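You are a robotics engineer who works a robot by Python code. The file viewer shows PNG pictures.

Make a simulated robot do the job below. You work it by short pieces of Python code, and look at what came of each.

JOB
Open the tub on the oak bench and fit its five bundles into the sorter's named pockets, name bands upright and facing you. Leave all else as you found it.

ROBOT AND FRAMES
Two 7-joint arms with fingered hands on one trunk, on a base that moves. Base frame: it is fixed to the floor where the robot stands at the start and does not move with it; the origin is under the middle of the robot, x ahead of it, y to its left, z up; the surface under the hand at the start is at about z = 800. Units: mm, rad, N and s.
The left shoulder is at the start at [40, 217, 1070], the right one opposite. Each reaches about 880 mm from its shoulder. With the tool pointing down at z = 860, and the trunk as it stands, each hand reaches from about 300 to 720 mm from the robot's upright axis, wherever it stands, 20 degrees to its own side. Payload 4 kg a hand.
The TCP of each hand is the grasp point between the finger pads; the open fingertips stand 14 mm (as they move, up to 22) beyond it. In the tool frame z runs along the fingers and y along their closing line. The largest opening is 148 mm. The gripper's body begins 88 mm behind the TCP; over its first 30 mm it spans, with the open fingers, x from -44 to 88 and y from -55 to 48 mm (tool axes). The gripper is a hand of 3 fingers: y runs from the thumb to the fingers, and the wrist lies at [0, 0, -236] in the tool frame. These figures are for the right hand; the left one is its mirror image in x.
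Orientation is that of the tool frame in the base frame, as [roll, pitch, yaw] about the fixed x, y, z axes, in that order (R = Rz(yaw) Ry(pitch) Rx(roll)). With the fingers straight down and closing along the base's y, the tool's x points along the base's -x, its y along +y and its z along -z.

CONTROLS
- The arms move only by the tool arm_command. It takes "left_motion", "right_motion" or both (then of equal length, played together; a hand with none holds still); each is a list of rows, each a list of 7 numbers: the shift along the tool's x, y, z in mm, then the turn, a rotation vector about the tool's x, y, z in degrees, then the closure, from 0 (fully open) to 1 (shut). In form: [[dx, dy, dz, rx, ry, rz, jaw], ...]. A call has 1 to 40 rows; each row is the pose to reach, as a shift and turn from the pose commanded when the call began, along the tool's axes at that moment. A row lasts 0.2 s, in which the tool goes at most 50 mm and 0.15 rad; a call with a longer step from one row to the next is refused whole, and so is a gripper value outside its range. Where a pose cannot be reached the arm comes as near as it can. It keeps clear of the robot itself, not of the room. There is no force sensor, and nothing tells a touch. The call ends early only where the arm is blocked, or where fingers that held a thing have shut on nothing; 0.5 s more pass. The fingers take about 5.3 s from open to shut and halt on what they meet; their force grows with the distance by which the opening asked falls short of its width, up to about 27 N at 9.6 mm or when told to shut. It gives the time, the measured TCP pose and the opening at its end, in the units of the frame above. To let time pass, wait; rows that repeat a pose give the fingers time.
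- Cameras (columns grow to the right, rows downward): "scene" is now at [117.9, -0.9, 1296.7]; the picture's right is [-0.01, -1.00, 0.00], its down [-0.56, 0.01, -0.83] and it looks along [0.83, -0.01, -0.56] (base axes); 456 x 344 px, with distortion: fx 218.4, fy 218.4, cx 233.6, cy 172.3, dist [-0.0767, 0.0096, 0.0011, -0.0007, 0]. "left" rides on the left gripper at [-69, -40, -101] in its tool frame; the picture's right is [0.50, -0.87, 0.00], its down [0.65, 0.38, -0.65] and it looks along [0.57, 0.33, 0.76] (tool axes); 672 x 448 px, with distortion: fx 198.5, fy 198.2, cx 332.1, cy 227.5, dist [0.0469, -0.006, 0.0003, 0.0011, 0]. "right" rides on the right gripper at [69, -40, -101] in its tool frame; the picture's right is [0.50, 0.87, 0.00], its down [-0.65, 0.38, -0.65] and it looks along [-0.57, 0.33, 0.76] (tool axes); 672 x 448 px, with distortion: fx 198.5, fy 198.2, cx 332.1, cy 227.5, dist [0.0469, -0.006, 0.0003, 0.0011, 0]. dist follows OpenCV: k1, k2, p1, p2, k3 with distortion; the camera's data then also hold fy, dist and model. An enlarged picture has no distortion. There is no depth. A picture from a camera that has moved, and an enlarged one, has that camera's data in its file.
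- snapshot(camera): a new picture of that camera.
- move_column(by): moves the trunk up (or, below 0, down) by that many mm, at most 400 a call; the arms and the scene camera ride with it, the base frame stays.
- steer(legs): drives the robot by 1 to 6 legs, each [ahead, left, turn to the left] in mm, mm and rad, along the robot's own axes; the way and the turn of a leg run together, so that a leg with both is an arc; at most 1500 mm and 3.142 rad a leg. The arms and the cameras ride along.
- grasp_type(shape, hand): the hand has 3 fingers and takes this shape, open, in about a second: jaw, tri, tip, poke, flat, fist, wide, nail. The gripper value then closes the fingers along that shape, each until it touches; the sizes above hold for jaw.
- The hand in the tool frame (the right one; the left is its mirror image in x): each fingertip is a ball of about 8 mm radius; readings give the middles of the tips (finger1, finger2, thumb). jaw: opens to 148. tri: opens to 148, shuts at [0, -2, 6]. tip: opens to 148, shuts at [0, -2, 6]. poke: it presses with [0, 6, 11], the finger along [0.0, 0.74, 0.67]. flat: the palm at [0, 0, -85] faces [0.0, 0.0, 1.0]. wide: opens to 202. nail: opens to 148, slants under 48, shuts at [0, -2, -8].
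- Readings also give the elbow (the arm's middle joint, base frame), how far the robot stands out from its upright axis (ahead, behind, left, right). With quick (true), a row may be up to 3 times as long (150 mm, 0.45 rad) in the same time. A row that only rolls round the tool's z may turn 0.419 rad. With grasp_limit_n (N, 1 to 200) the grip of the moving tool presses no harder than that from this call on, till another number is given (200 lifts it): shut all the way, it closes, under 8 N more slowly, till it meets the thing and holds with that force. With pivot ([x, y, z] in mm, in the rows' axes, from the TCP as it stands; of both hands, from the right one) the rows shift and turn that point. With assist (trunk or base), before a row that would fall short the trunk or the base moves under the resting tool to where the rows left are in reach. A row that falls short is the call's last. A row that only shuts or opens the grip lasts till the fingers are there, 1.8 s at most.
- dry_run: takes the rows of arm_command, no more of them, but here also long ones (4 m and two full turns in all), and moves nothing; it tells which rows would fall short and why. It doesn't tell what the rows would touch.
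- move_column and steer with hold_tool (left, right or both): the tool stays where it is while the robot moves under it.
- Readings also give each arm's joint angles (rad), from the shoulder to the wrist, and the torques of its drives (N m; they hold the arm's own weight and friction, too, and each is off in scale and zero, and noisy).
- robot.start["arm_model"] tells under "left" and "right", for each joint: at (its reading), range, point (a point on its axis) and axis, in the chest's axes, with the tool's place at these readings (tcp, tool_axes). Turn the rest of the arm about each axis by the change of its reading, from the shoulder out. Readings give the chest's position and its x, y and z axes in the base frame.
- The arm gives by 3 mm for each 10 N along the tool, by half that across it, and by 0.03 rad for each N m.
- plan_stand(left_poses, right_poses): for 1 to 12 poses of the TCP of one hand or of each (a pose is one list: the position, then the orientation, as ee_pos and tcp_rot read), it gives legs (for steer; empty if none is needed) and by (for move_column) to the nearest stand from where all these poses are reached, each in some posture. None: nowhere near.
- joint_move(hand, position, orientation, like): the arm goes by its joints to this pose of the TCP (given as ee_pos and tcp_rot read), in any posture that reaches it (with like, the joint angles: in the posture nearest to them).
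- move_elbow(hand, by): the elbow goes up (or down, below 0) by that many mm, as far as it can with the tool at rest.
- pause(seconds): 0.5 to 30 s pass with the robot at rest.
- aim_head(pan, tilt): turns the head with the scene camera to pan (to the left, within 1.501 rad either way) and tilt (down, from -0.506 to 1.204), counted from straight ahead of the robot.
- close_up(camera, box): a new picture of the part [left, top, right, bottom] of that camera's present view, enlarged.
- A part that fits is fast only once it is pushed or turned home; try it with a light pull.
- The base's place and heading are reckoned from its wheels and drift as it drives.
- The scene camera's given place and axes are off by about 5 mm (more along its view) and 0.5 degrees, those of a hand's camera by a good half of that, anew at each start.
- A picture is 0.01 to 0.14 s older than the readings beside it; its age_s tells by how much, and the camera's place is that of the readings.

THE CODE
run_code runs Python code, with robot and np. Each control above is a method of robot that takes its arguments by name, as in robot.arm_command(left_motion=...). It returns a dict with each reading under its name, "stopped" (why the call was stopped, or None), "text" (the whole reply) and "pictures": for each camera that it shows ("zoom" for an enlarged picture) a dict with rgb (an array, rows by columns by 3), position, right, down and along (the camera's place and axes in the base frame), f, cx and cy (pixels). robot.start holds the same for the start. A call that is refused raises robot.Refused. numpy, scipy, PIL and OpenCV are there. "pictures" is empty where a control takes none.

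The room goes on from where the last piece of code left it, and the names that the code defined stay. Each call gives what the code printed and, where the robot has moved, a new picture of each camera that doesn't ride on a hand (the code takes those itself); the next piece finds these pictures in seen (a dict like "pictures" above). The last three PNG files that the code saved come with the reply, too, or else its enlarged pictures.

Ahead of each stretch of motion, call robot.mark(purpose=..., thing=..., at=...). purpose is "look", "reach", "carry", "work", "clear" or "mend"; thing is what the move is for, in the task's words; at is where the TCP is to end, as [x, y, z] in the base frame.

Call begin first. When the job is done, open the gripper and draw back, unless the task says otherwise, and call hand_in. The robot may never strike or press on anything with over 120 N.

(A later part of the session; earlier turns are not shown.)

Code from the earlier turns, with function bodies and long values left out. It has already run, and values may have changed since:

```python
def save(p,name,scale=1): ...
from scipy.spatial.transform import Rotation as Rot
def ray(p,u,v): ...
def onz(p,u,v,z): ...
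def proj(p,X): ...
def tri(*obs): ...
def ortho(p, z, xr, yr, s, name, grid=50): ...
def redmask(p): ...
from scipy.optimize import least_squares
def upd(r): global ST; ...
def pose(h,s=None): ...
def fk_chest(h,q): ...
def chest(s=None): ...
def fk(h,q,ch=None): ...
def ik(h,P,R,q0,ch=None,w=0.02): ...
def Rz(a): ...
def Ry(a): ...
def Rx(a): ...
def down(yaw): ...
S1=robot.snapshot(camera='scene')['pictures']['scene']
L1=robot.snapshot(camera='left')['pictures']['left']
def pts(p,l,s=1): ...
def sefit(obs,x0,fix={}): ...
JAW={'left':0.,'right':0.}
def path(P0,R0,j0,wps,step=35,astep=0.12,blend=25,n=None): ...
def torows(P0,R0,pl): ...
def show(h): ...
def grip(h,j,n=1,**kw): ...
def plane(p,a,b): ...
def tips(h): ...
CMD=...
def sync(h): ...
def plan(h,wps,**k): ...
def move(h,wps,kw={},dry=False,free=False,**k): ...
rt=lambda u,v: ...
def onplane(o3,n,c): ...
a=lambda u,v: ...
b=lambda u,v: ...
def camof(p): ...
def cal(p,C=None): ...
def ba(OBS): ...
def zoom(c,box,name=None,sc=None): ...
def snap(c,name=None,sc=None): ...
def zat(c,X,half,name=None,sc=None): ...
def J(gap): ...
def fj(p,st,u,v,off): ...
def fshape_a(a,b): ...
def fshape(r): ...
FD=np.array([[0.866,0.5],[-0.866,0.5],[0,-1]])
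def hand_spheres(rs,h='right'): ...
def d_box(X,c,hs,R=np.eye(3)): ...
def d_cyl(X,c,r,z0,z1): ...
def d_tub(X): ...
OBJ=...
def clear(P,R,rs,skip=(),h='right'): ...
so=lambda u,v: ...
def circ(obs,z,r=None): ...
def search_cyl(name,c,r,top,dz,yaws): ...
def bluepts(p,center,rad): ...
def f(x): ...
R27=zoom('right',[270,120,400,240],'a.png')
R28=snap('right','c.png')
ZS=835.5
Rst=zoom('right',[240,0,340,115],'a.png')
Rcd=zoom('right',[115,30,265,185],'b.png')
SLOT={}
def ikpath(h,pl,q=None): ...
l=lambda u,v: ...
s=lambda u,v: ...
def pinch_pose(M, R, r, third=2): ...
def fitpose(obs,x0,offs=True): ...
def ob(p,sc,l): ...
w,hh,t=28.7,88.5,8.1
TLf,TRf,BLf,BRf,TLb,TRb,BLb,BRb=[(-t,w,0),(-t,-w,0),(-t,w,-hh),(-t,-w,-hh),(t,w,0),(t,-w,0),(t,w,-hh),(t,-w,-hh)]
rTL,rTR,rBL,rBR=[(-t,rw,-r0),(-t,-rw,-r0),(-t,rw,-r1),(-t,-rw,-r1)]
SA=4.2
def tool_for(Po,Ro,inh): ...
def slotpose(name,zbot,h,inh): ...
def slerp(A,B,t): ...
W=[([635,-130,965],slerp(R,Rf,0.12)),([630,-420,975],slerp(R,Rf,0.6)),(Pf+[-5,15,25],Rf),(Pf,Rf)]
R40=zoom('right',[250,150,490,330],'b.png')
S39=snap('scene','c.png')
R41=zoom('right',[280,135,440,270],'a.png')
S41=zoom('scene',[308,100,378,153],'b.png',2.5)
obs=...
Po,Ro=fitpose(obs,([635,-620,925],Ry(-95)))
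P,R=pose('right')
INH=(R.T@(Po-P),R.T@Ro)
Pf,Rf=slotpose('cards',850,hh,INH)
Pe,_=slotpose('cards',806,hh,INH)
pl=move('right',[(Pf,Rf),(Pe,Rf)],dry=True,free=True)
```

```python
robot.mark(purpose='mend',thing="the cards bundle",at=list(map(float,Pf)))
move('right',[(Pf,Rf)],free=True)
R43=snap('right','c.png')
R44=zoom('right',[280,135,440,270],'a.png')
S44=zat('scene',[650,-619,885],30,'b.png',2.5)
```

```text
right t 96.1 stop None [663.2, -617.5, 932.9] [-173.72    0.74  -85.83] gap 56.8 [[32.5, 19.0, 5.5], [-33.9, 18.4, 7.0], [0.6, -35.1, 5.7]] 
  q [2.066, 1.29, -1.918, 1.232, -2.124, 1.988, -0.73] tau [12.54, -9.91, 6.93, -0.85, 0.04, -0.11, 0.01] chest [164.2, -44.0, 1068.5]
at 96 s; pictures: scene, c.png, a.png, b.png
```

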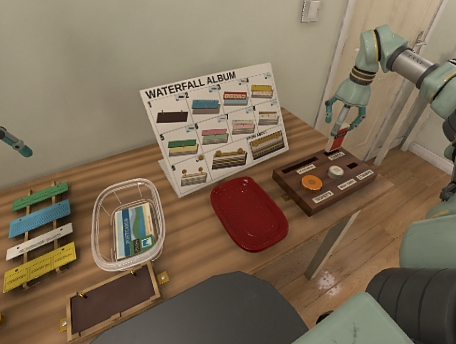

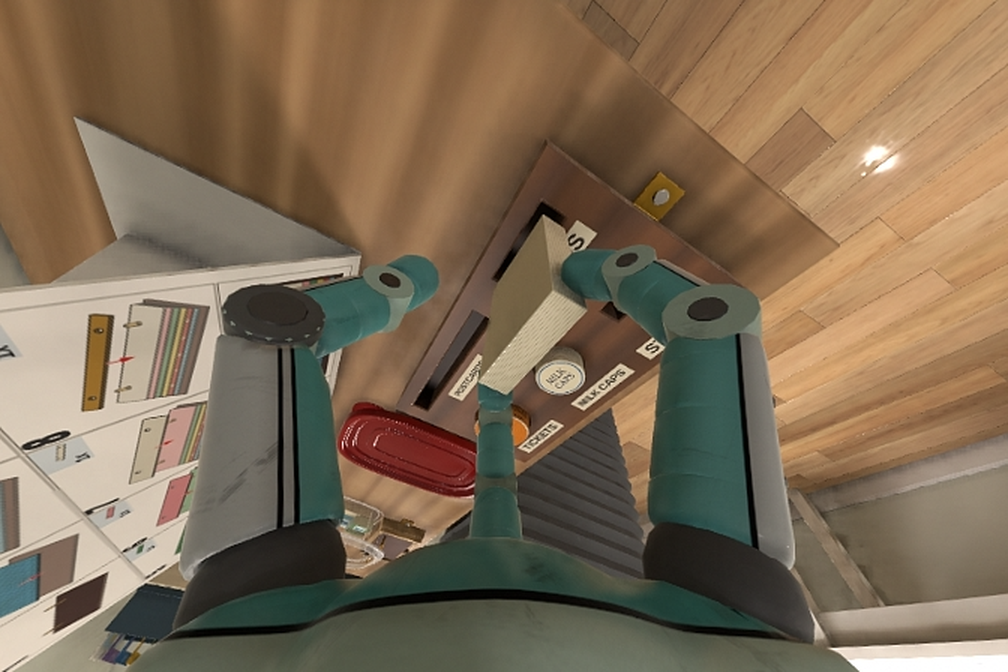

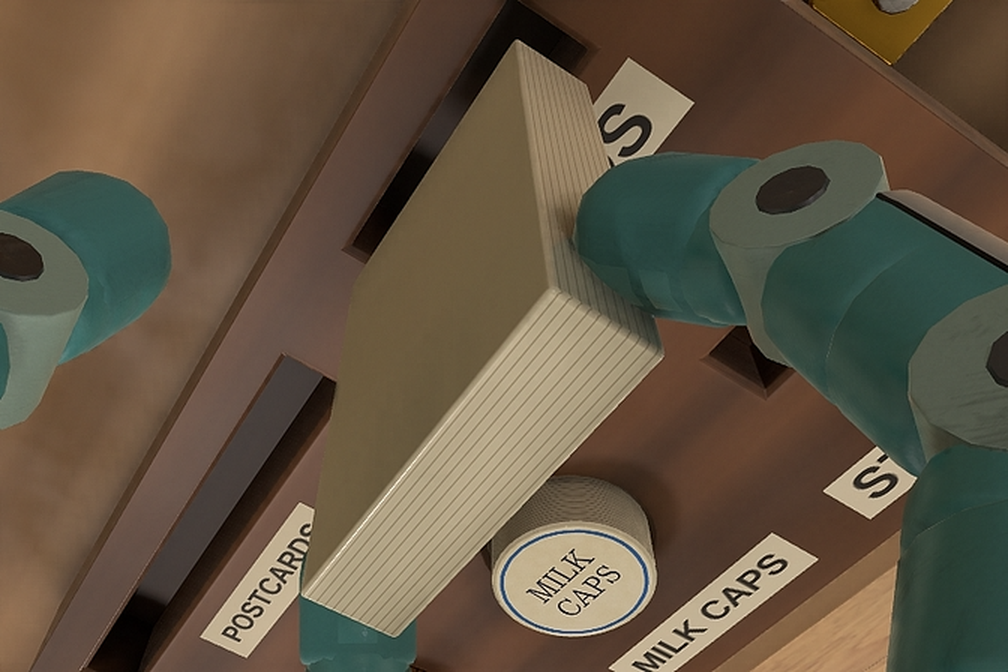

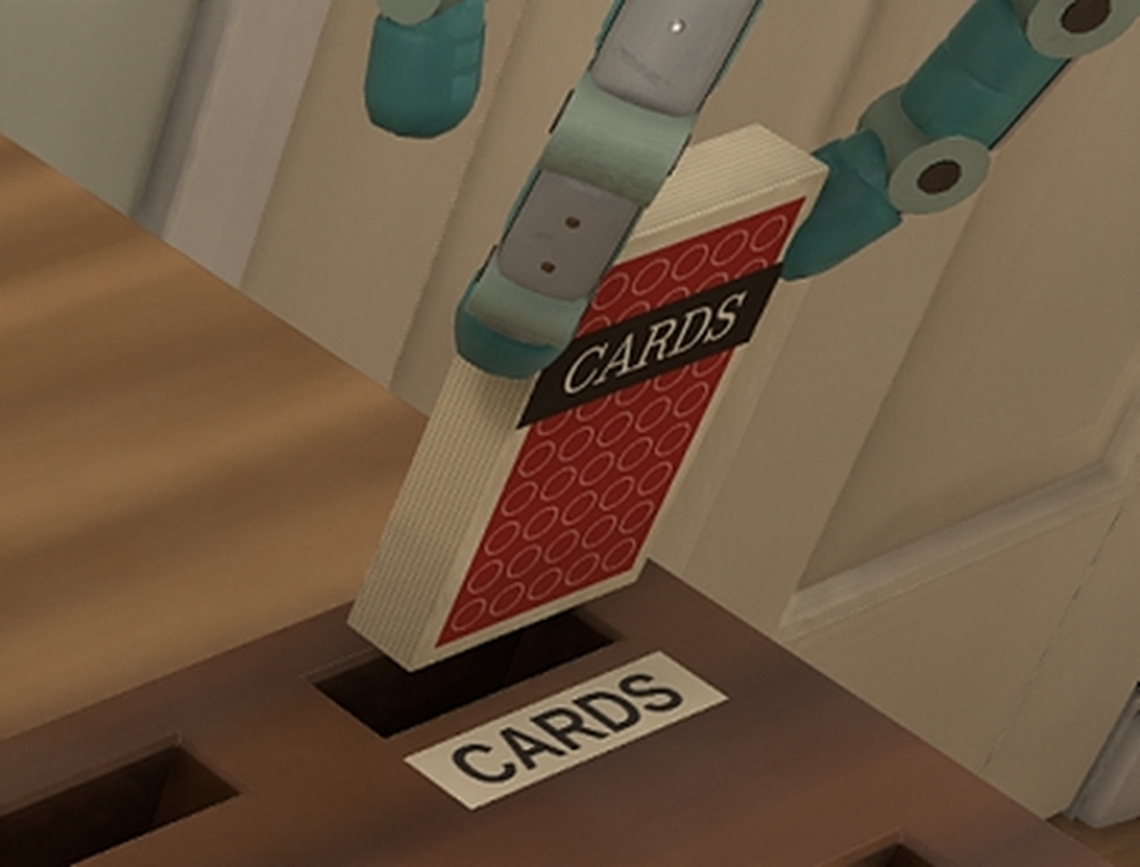

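```python
o15=lambda p,u,v,z:onz(p,(u+.5)/1.5-.5,(v+.5)/1.5-.5,z)
LM=dict(cTR=o15(Rcd,401,86,835.7),cBR=o15(Rcd,507,39,835.7),cBL=o15(Rcd,758,554,835.7),cTL=o15(Rcd,672,582,835.7),
 csBL=o15(Rcd,531,619,ZS),csFR=o15(Rcd,377,116,ZS),csBR=o15(Rcd,249,175,ZS),
 mTR=o15(R27,737,59,835.7),mBR=o15(R27,871,17,835.7),sTL=o15(R28,558,152,835.7),sBL=o15(R28,598,138,835.7),
 ssBR=o15(Rst,327,86,ZS),ssBL=o15(Rst,506,613,ZS),ssFL=o15(Rst,689,546,ZS))
print(LM)
def align(p,sc,l,pri=(0.05,0.05,0.3)):
    A=np.diag(np.array(pri)**2);b=np.zeros(3);L=[]
    for u,v,k in l:
        o,d=ray(p,(u+.5)/sc-.5,(v+.5)/sc-.5);M=np.eye(3)-np.outer(d,d);A=A+M;b+=M@(LM[k]-o);L.append((M,LM[k]-o))
    t_=np.linalg.solve(A,b);q=dict(p);q['position']=p['position']+t_
    print('shift',t_,[round(float(np.linalg.norm(M@(e-t_))),2) for M,e in L]);return q
Ra=align(R44,1.5,[(629,58,'cTR'),(694,103,'cBR'),(343,250,'csBL'),(599,49,'csFR'),(771,533,'mTR'),(818,557,'mBR'),(823,490,'sTL'),(871,519,'sBL')])
Sa=align(S44,2.5,[(403,758,'cTL'),(471,810,'cBL'),(728,697,'cBR'),(660,652,'cTR')])
obs=ob(Ra,1.5,[(517,39,BRb),(588,85,BRf),(552,286,TRb),(664,355,TRf),(301,592,TLb),(395,638,TLf),(358,281,BLb)])\
 +ob(Sa,2.5,[(347,622,BLb),(412,672,BLf),(638,582,BRf),(829,166,TRf),(758,123,TRb),(435,649,rBL),(631,570,rBR),(806,196,rTR)])
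def fitrigid(obs,x0):
    def f(x):
        Ro=Rot.from_rotvec(x[3:6]).as_matrix();out=[]
        for p,u,v,X in obs:
            W_=x[:3]+Ro@np.array(X,float);o,d=ray(p,u,v);out+=list((W_-o)-d*((W_-o)@d))
        return out
    s_=least_squares(f,np.r_[x0[0],Rot.from_matrix(x0[1]).as_rotvec()]);print('res',np.linalg.norm(s_.fun.reshape(-1,3),axis=1))
    return s_.x[:3],Rot.from_rotvec(s_.x[3:6]).as_matrix()
eul=lambda R:Rot.from_matrix(R).as_euler('xyz',degrees=True)
Po,Ro=fitrigid(obs,([650,-619,938],Rz(4)));print(Po,eul(Ro),'foot',Po+Ro@[0,0,-hh],SLOT['cards'])
print('postcard slot',[o15(Ra,u,v,ZS-1.5) for u,v in [(284,356),(333,381)]])
```

```text
{'cTR': array([ 636.42, -653.37,  835.7 ]), 'cBR': array([ 620.29, -654.45,  835.7 ]), 'cBL': array([ 615.59, -588.42,  835.7 ]), 'cTL': array([ 631.52, -587.3 ,  835.7 ]), 'csBL': array([ 658.15, -586.73,  835.5 ]), 'csFR': array([ 641.55, -651.43,  835.5 ]), 'csBR': array([ 662.63, -649.77,  835.5 ]), 'mTR': array([ 524.72, -587.93,  835.7 ]), 'mBR': array([ 508.82, -589.  ,  835.7 ]), 'sTL': array([ 526.13, -604.94,  835.7 ]), 'sBL': array([ 509.85, -605.93,  835.7 ]), 'ssBR': array([ 579.54, -654.78,  835.5 ]), 'ssBL': array([ 576.88, -613.75,  835.5 ]), 'ssFL': array([ 556.93, -615.25,  835.5 ])}
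shift [-0.68 -0.69  0.66] [0.18, 0.06, 0.4, 0.4, 0.31, 0.45, 0.31, 0.38]
shift [-1.85 -0.11  0.23] [0.24, 0.14, 0.3, 0.33]
res [0.13 0.63 0.42 0.19 0.42 0.91 0.57 0.16 0.17 0.21 0.52 0.61 0.06 0.4
 0.15]
[ 645.26 -618.51  938.48] [ 0.02 -1.96  3.93] foot [ 648.27 -618.28  850.03] [ 650.06 -619.14  834.  ]
postcard slot [array([ 653.65, -553.3 ,  834.  ]), array([ 640.19, -554.69,  834.  ])]
at 96 s; pictures: none, as the robot has not moved
```

```python
robot.mark(purpose='carry',thing="the cards bundle",at=list(map(float,Pe)))
sync('right');P,R=CMD['right'];INH=(R.T@(Po-P),R.T@Ro)
P1,R1_=slotpose('cards',838,hh,INH)
move('right',[(P1,R1_)],step=6)
R45=zoom('right',[280,135,440,270],'a.png')
S45=zat('scene',[650,-619,850],20,'b.png',2.5)
```

```text
right t 97.5 stop None [667.3, -618.4, 920.9] [-175.9     0.46  -85.6 ] gap 56.7 [[34.2, 18.7, 5.8], [-33.0, 18.9, 6.0], [0.6, -35.1, 5.7]] 
  q [2.025, 1.255, -1.929, 1.18, -2.108, 1.979, -0.749] tau [12.42, -8.87, 6.65, -1.37, 0.14, 0.03, -0.04] chest [164.4, -43.8, 1068.5]
at 98 s; pictures: scene, a.png, b.png
```

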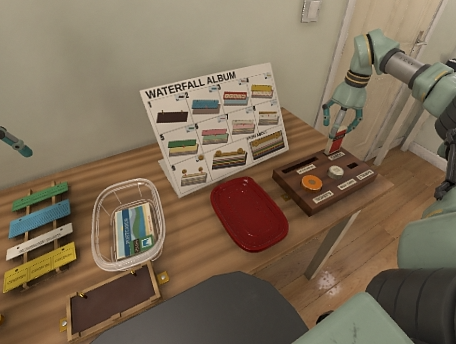

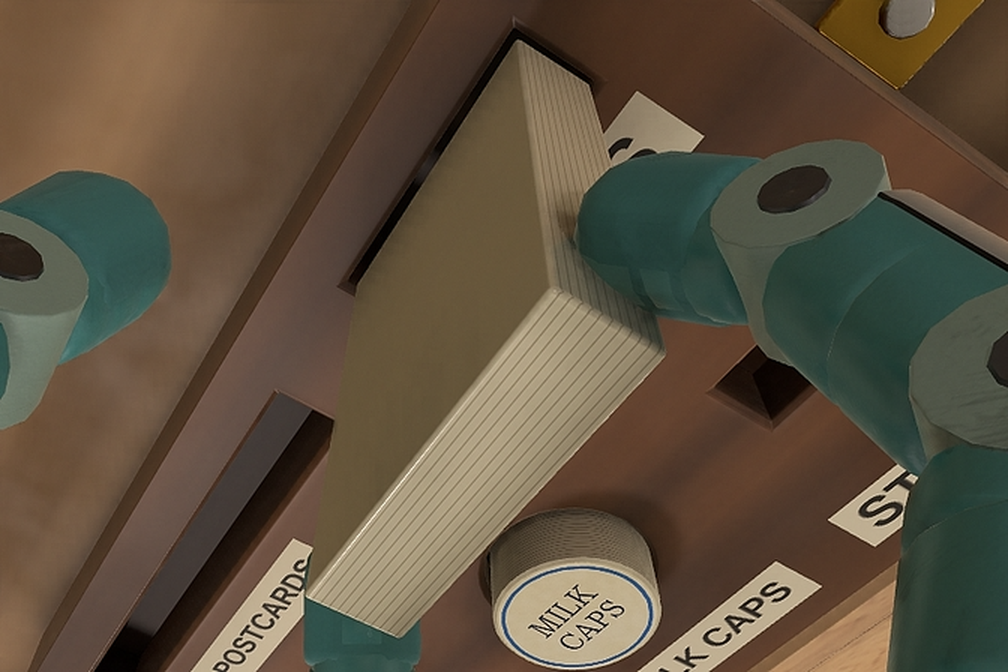

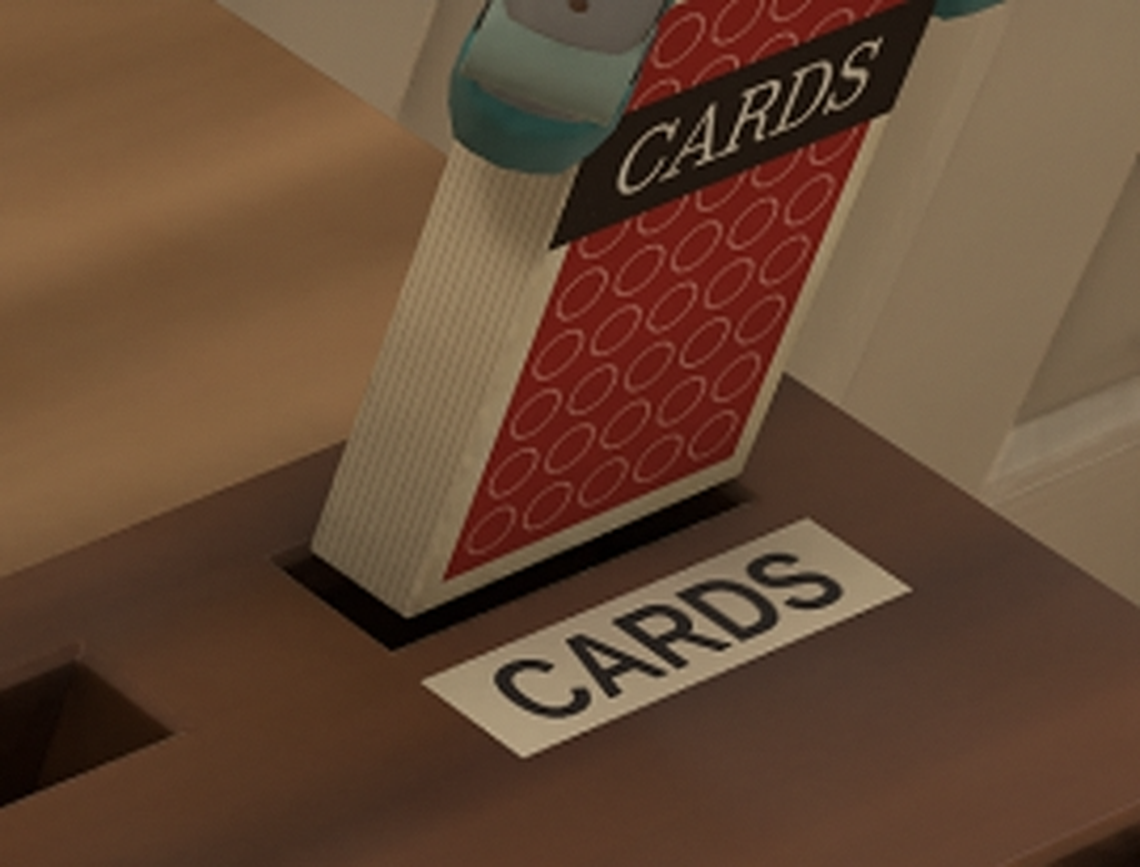

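```python
P,R=CMD['right']
move('right',[(P+[0,0,-9],R)],step=4)
R46=zoom('right',[280,135,440,270],'c.png')
m=(slice(200,400),slice(240,400))
dif=np.abs(R46['rgb'][170:250,340:440].astype(float)-R45['rgb'][170:250,340:440]).mean();print(dif,pose('right')[0]-CMD['right'][0])
if abs((pose('right')[0]-CMD['right'][0])[2])<1.6 and dif<14:
    move('right',[(P+[0,0,-31],R)],step=7)
R47=zoom('right',[280,135,440,270],'a.png')
S47=zat('scene',[650,-619,860],24,'b.png',2.5)
```

```text
right t 98.9 stop None [667.8, -618.2, 909.9] [-175.9     0.57  -85.49] gap 57.1 [[33.3, 19.3, 6.1], [-33.0, 18.9, 6.0], [0.6, -35.1, 5.7]] 
  q [1.998, 1.26, -1.922, 1.187, -2.094, 1.95, -0.733] tau [11.95, -8.75, 6.51, -1.59, 0.16, -0.09, 0.06] chest [164.4, -43.9, 1068.5]
11.674208333333333 [ 0.   -0.14 -1.41]
right t 100.5 stop None [666.7, -619.7, 890.0] [-175.9     0.57  -85.6 ] gap 57.1 [[33.3, 19.3, 6.1], [-33.0, 18.9, 6.0], [0.6, -35.1, 5.7]] 
  q [1.941, 1.274, -1.906, 1.201, -2.066, 1.887, -0.698] tau [10.74, -6.55, 5.72, -1.5, 0.14, -0.2, -0.04] chest [165.6, -45.1, 1068.8]
at 101 s; pictures: scene, c.png, a.png, b.png
```

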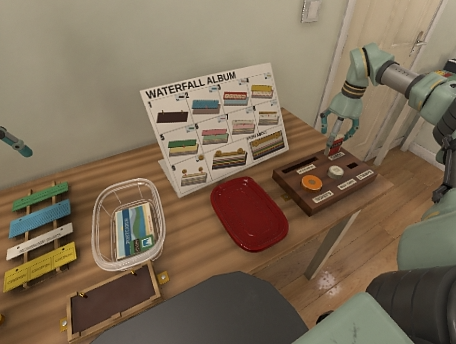

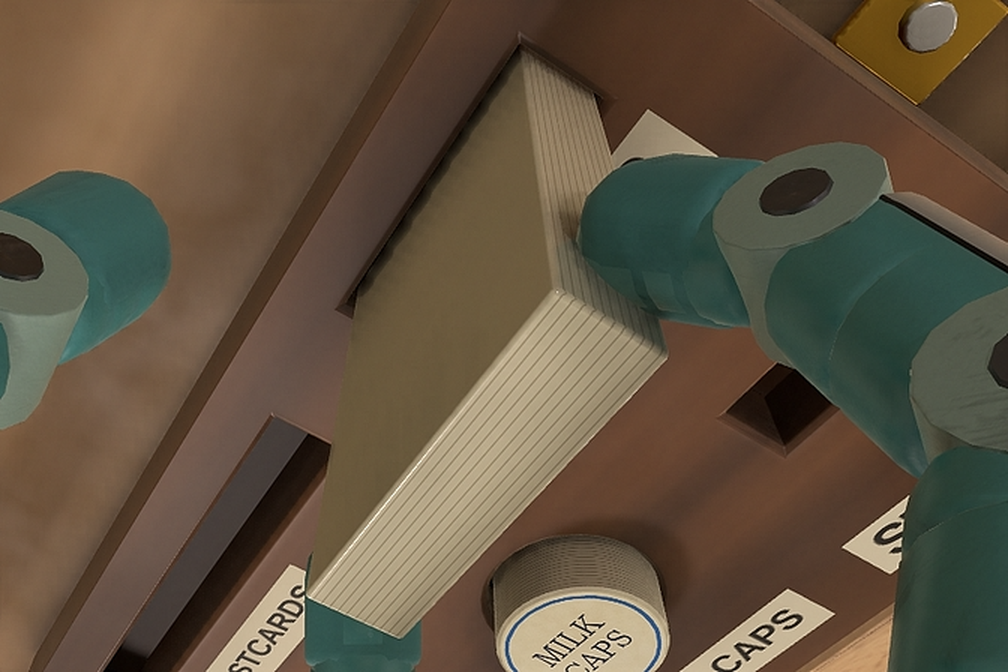

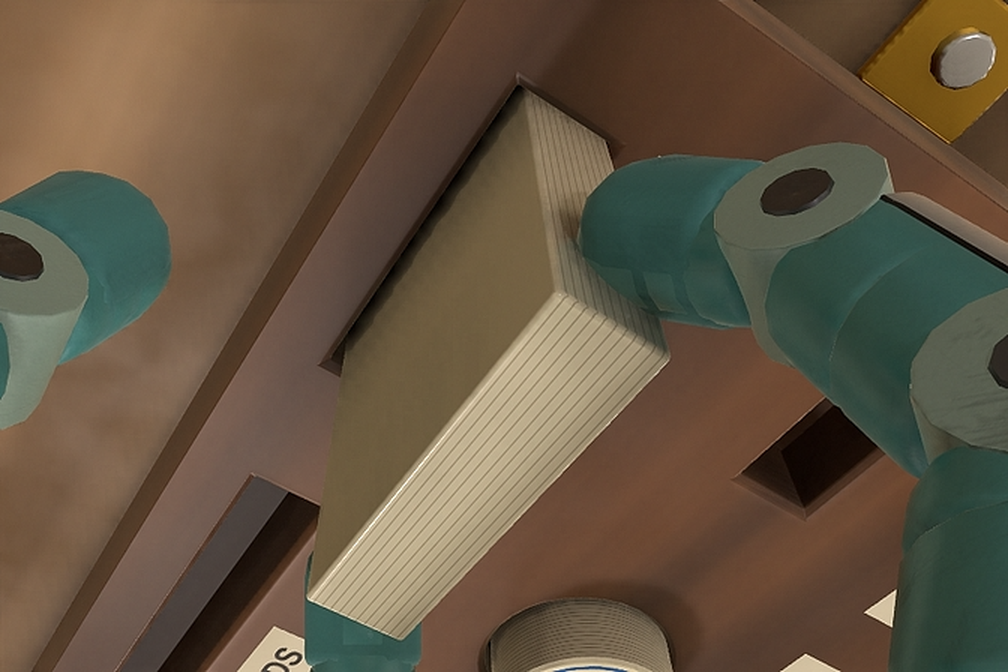

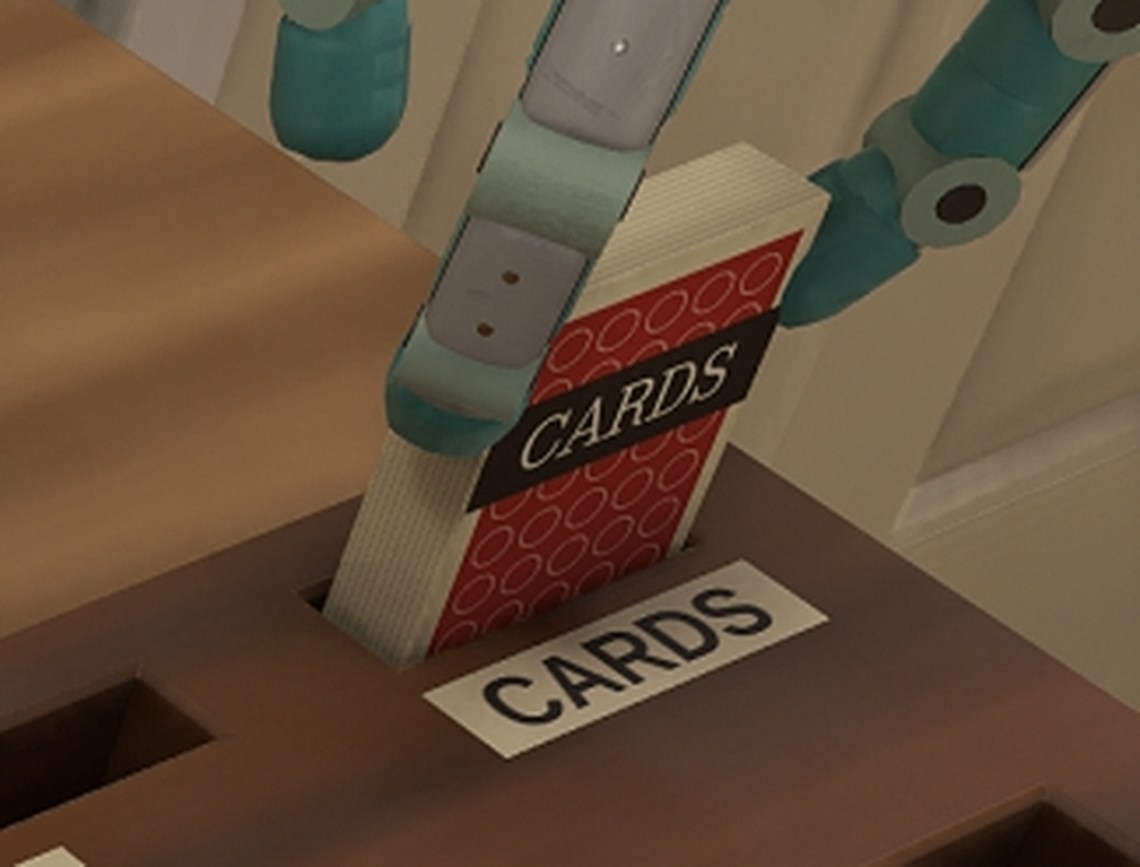

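```python
robot.mark(purpose='clear',thing="the cards bundle",at=[667,-619,940])
grip('right',J(76))
R48=zoom('right',[280,135,440,270],'a.png')
S48=zat('scene',[637,20,830],52,'b.png',2.5)
L48=zoom('left',[420,0,620,175],'c.png')
```

```text
right t 102.6 stop None [667.3, -619.3, 889.5] [-175.9     0.57  -85.6 ] gap 72.3 [[35.0, 24.3, 4.9], [-34.2, 23.3, 4.3], [-0.1, -46.5, 6.3]] 
  q [1.941, 1.274, -1.906, 1.201, -2.066, 1.885, -0.696] tau [11.45, -6.69, 5.45, -1.8, 0.13, 0.26, -0.1] chest [166.1, -45.3, 1068.8]
at 103 s; pictures: scene, a.png, b.png, c.png
```

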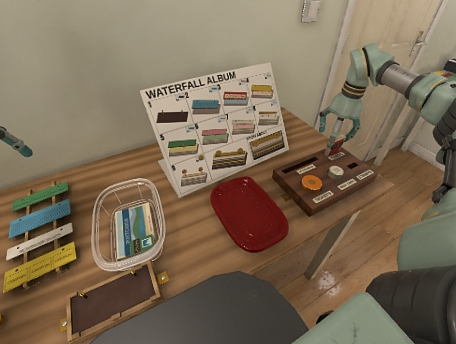

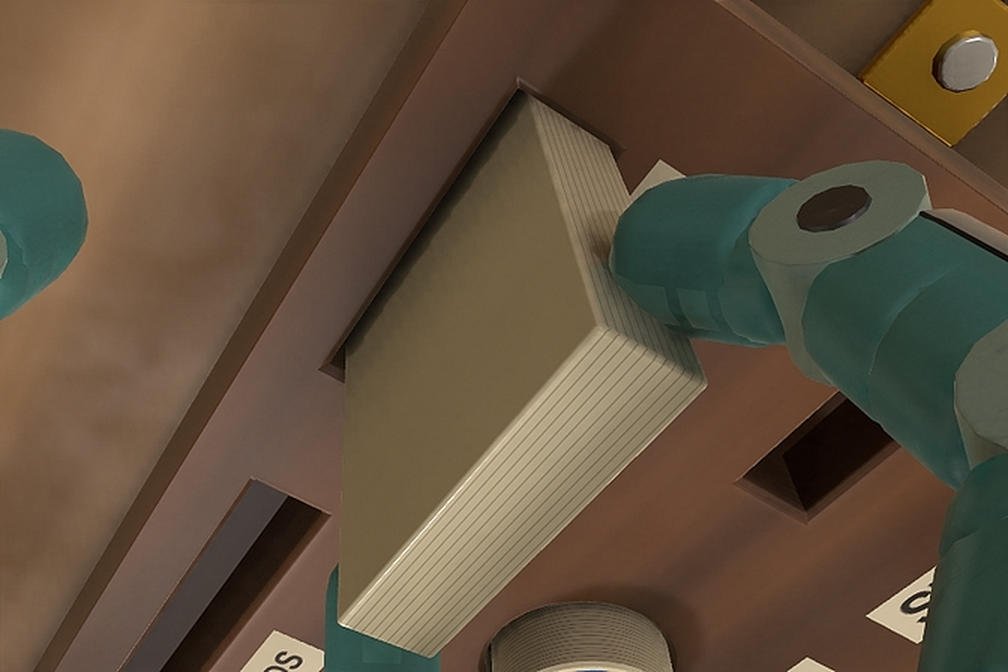

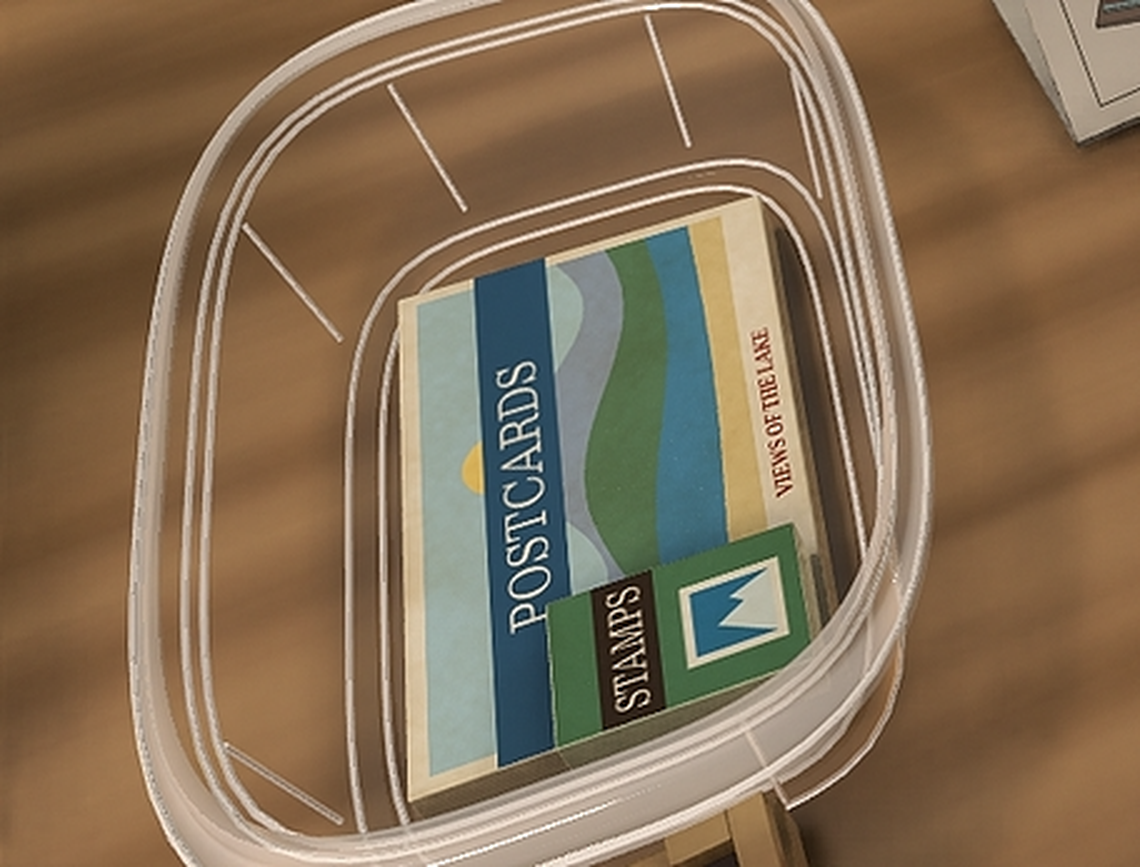

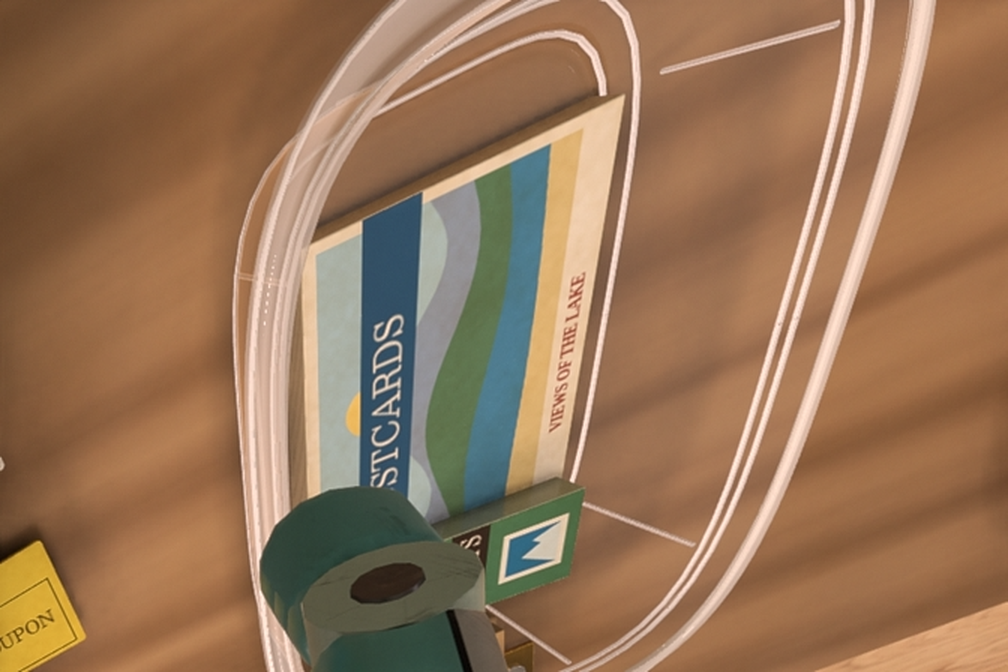

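```python
grip('right',J(90))
R49=zoom('right',[280,135,460,285],'a.png')
S49=zat('scene',[650,-619,860],24,'b.png',2.5)
```

```text
right t 104.0 stop None [666.9, -619.6, 888.3] [-175.96    0.57  -85.6 ] gap 88.8 [[45.4, 25.8, 5.7], [-46.0, 26.5, 6.1], [-0.3, -52.8, 6.3]] 
  q [1.939, 1.274, -1.906, 1.203, -2.066, 1.885, -0.696] tau [13.04, -7.12, 6.28, -1.27, 0.07, -0.02, -0.03] chest [166.1, -45.5, 1068.8]
at 104 s; pictures: scene, a.png, b.png
```

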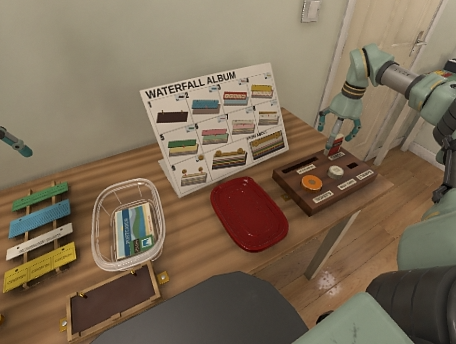

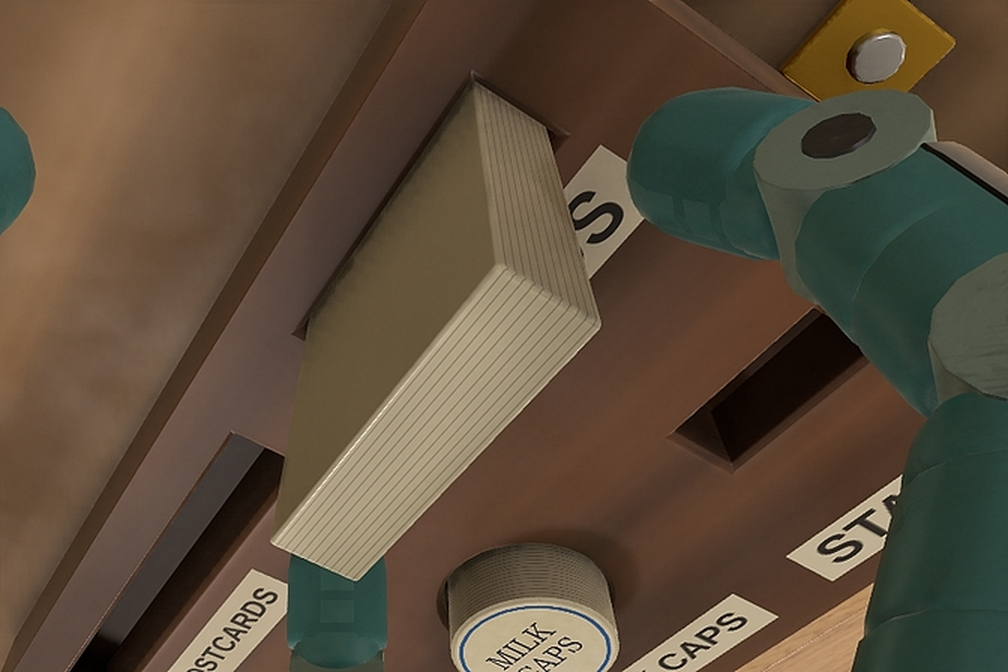

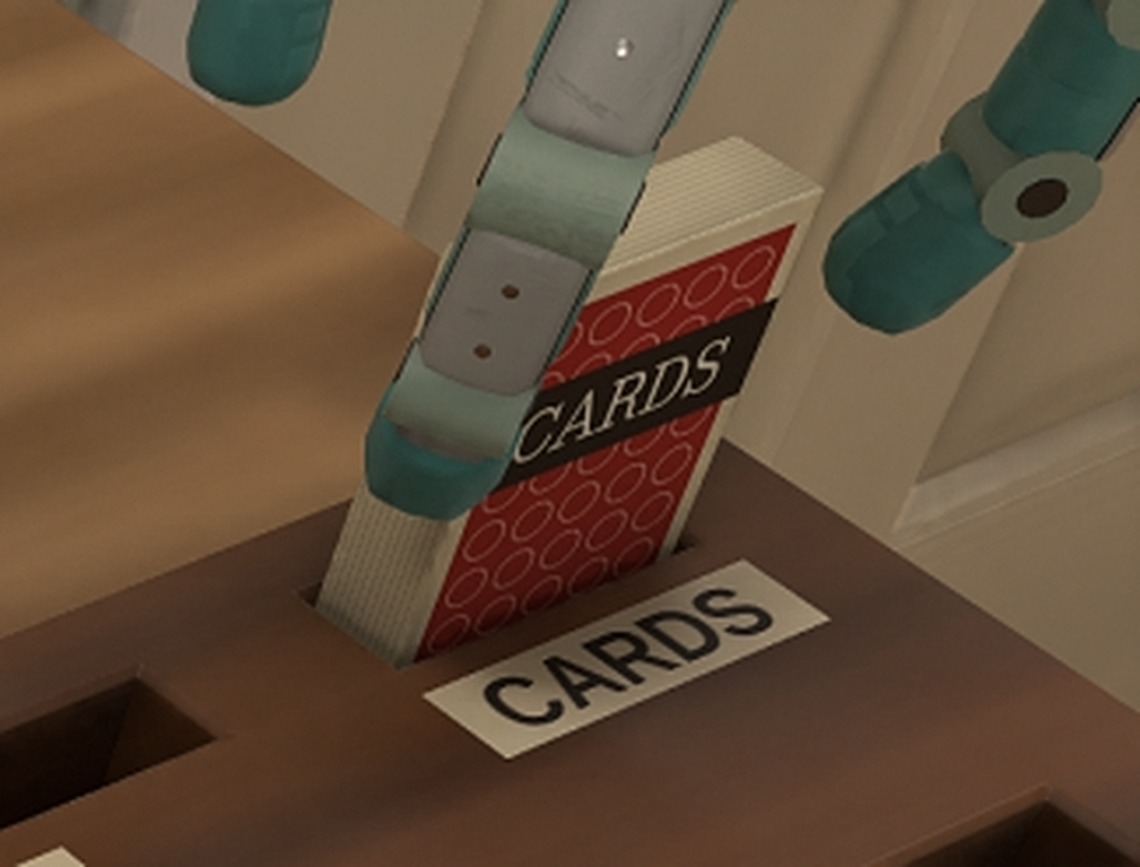

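```python
s=lambda u,v:(S48,u/2.5-.3,v/2.5-.3); l=lambda u,v:(L48,u/1.5-.2,v/1.5-.2)
print('post',tri(s(398,301),l(306,247)),tri(s(757,194),l(625,94)),onz(*s(408,801),815.3))
print('stamps',tri(s(792,522),l(585,488)),[onz(*s(*uv),830.6) for uv in [(547,604),(556,748)]],onz(*l(571,575),830.6))
print('coupon',tri((cal(S1),343/2,394/2),(cal(L1),592/1.5,216/1.5)),tri((cal(S1),348/2,360/2),(cal(L1),563/1.5,157/1.5)))
SC=np.array([572.6,8.3,823]);SAng=-1.5
OBJ['stamps']=lambda X:d_box(X,SC,[18,26.2,7.7],Rz(SAng))
OBJ['cards']=lambda X:d_box(X,[650,-619,850.5],[8.2,28.7,44.4],Rz(SA))
for al in (0,10,20):
    Rf=Rz(SA+90)@Rx(-(90-al))@down(0);Pf=pinch_pose(np.array([568.5,-635,860]),Rf,28.5)
    sync('right');P,R=CMD['right']
    pl=plan('right',[(P+[0,0,60],R),(Pf+[0,0,50],Rf),(Pf,Rf)])
    print(al,robot.dry_run(right_motion=torows(P,R,pl))['text'],clear(Pf,Rf,[28.5]*3)['sorter'])
    print(robot.plan_stand(right_poses=[[*map(float,Pf),*map(float,np.radians(eul(Rf)))]])['text'])
```

```text
post (array([705.94,  63.11, 816.89]), [1.0, 1.0]) (array([703.5 , -24.33, 816.2 ]), [0.1, 0.1]) [566.66  68.55 815.3 ]
stamps (array([590.22, -18.92, 830.1 ]), [0.3, 0.3]) [array([591.44,  33.56, 830.6 ]), array([556.08,  34.84, 830.6 ])] [555.59 -18.37 830.6 ]
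coupon (array([652.7 , 162.76, 819.1 ]), [0.6, 0.6]) (array([716.94, 173.55, 820.24]), [0.0, 0.0])
0 every row is in reach
right fingertips at the last pose, as now bent (base frame): [[572.0, -680.0, 848.0], [565.0, -590.0, 847.0], [569.0, -635.0, 927.0]] 0.1
legs: []
by: 0.0
10 every row is in reach
right fingertips at the last pose, as now bent (base frame): [[570.0, -680.0, 848.0], [563.0, -590.0, 847.0], [580.0, -634.0, 926.0]] 8.7
legs: []
by: 0.0
20 every row is in reach
right fingertips at the last pose, as now bent (base frame): [[568.0, -680.0, 849.0], [561.0, -590.0, 848.0], [592.0, -633.0, 923.0]] 13.7
legs: []
by: 0.0
at 104 s; pictures: scene
```

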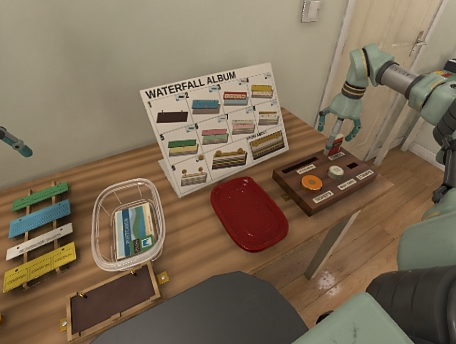

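```python
RS=Rz(-1.5)@down(180)
f2=lambda r_:np.r_[FD[1]*r_,6]
PD=np.array([575,8,838.5])-RS@f2(33);print(PD,clear(PD,RS,[33]*3),clear(PD+[50,-13,0],RS,[33]*3))
robot.mark(purpose='reach',thing="the stamps bundle",at=list(map(float,PD)))
P0,R0=CMD['right']
W=[(P0+[0,0,25],R0),(P0+[-8,10,58],R0,J(84)),([600,-300,945],down(135),J(62)),(PD+[0,-25,90],RS,J(50)),(PD+[0,0,55],RS)]
pl=plan('right',W);print([min(clear(p,r_,[8+74*(1-j)]*3).values()) for p,r_,j in pl],ikpath('right',pl))
move('right',W)
move('right',[(PD+[0,0,5],RS)],free=True,step=18)
print(tips('right'))
R50=zoom('right',[250,170,420,320],'a.png')
S50=zat('scene',[590,15,845],35,'b.png',2.5)
```

```text
[604.    23.75 844.5 ] {'tub': 9.2, 'stamps': -0.2, 'post': 15.2, 'sorter': 378.8, 'tick': 414.0, 'milk': 518.2, 'cards': 572.4} {'tub': 20.2, 'stamps': 24.2, 'post': 15.2, 'sorter': 368.9, 'tick': 403.5, 'milk': 506.6, 'cards': 561.4}
[7.7, 19.5, 34.9, 36.0, 38.9, 58.0, 82.6, 85.8, 89.4, 94.6, 98.1, 110.6, 127.8, 126.6, 117.3, 89.4, 66.3, 54.2, 55.7, 51.6, 54.5, 51.5, 37.2] (array([ 1.8 ,  0.14, -1.67,  1.65, -1.91,  1.8 , -0.54]), array([0.  , 0.  , 0.49]), array([ 573.61, -253.45, 1150.86]))
right t 110.2 stop None [601.4, 23.3, 898.1] [179.91  -0.23  -1.32] gap 51.0 [[29.2, 16.2, 6.5], [-29.3, 17.4, 6.0], [0.1, -33.2, 6.7]] 
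  q [1.817, 0.147, -1.669, 1.693, -1.902, 1.789, -0.51] tau [18.45, 1.23, 7.08, -2.05, 0.09, -0.08, -0.06] chest [165.4, -43.0, 1068.4]
right t 111.6 stop None [605.3, 25.5, 850.2] [179.91  -0.23  -1.32] gap 51.0 [[29.2, 16.2, 6.5], [-29.3, 17.4, 6.0], [0.1, -33.2, 6.7]] 
  q [1.733, 0.141, -1.716, 1.698, -1.962, 1.721, -0.466] tau [18.92, -0.45, 7.02, -1.61, 0.02, -0.09, 0.03] chest [165.5, -43.0, 1068.4]
[[634.15   8.62 843.84]
 [575.63   8.77 844.11]
 [606.19  58.68 843.45]]
at 112 s; pictures: scene, a.png, b.png
```

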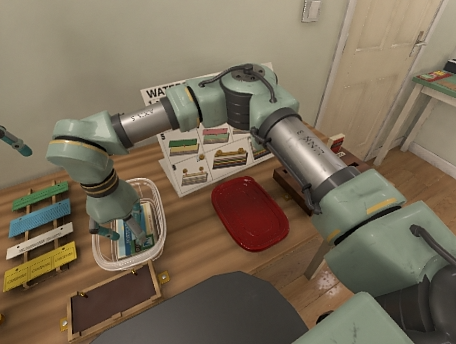

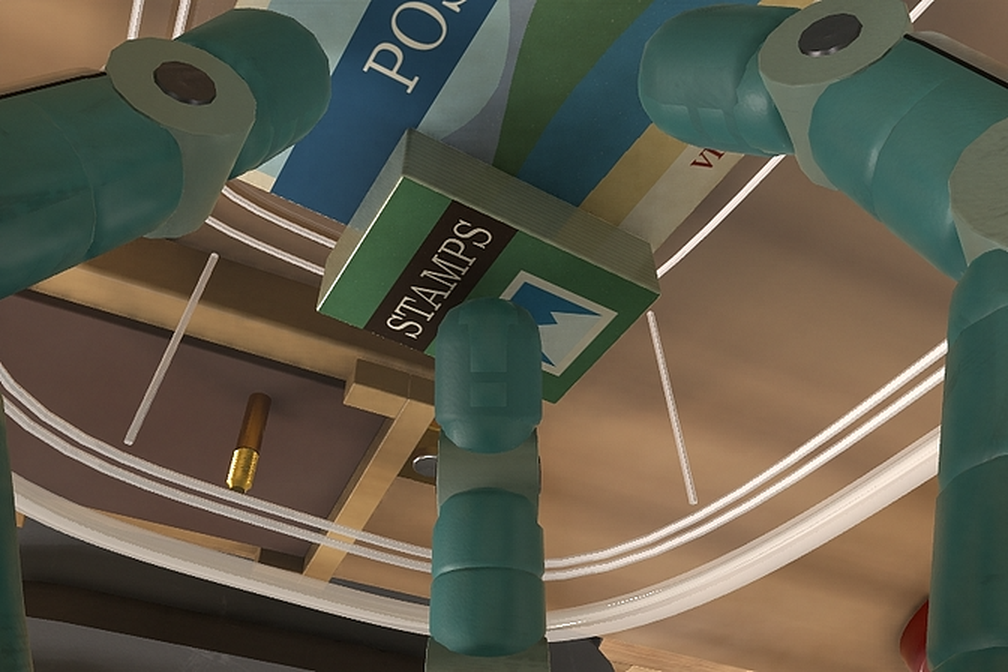

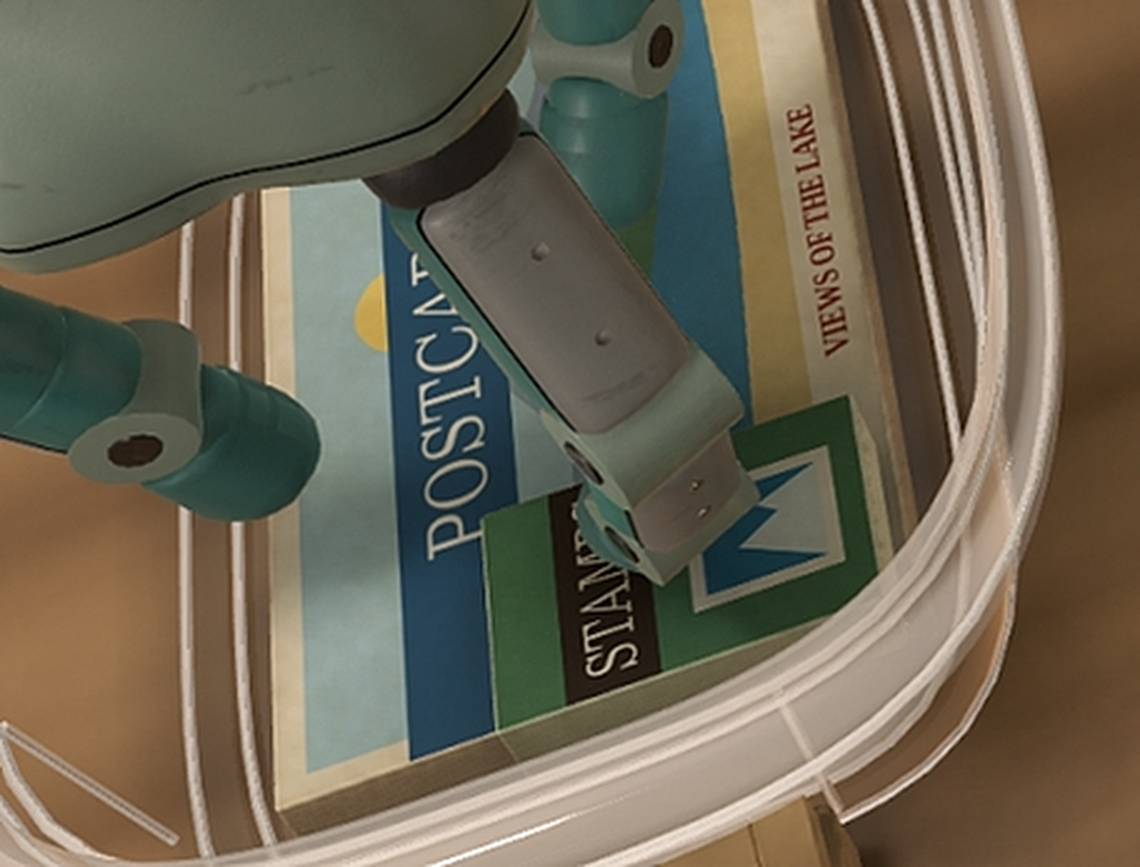

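```python
robot.mark(purpose='work',thing="the stamps bundle",at=[648,12,844])
P,R=CMD['right']
move('right',[(P+[0,0,-5.3],R),(P+[12,-3,-5.5],R)],step=4.5,blend=0)
print(tips('right'))
R51=zoom('right',[250,170,420,320],'a.png')
S51=zat('scene',[590,15,845],35,'b.png',2.5)
```

```text
right t 113.1 stop None [615.6, 23.0, 845.7] [179.74   0.4   -1.26] gap 51.5 [[29.2, 16.2, 6.5], [-28.7, 15.3, 4.4], [0.1, -33.2, 6.7]] 
  q [1.724, 0.143, -1.728, 1.655, -1.951, 1.717, -0.513] tau [18.31, -0.36, 5.04, -2.07, -0.37, -0.2, -0.12] chest [165.9, -43.1, 1068.1]
[[644.39   6.13 839.07]
 [586.54   8.32 841.57]
 [616.38  56.16 838.85]]
at 113 s; pictures: scene, a.png, b.png
```

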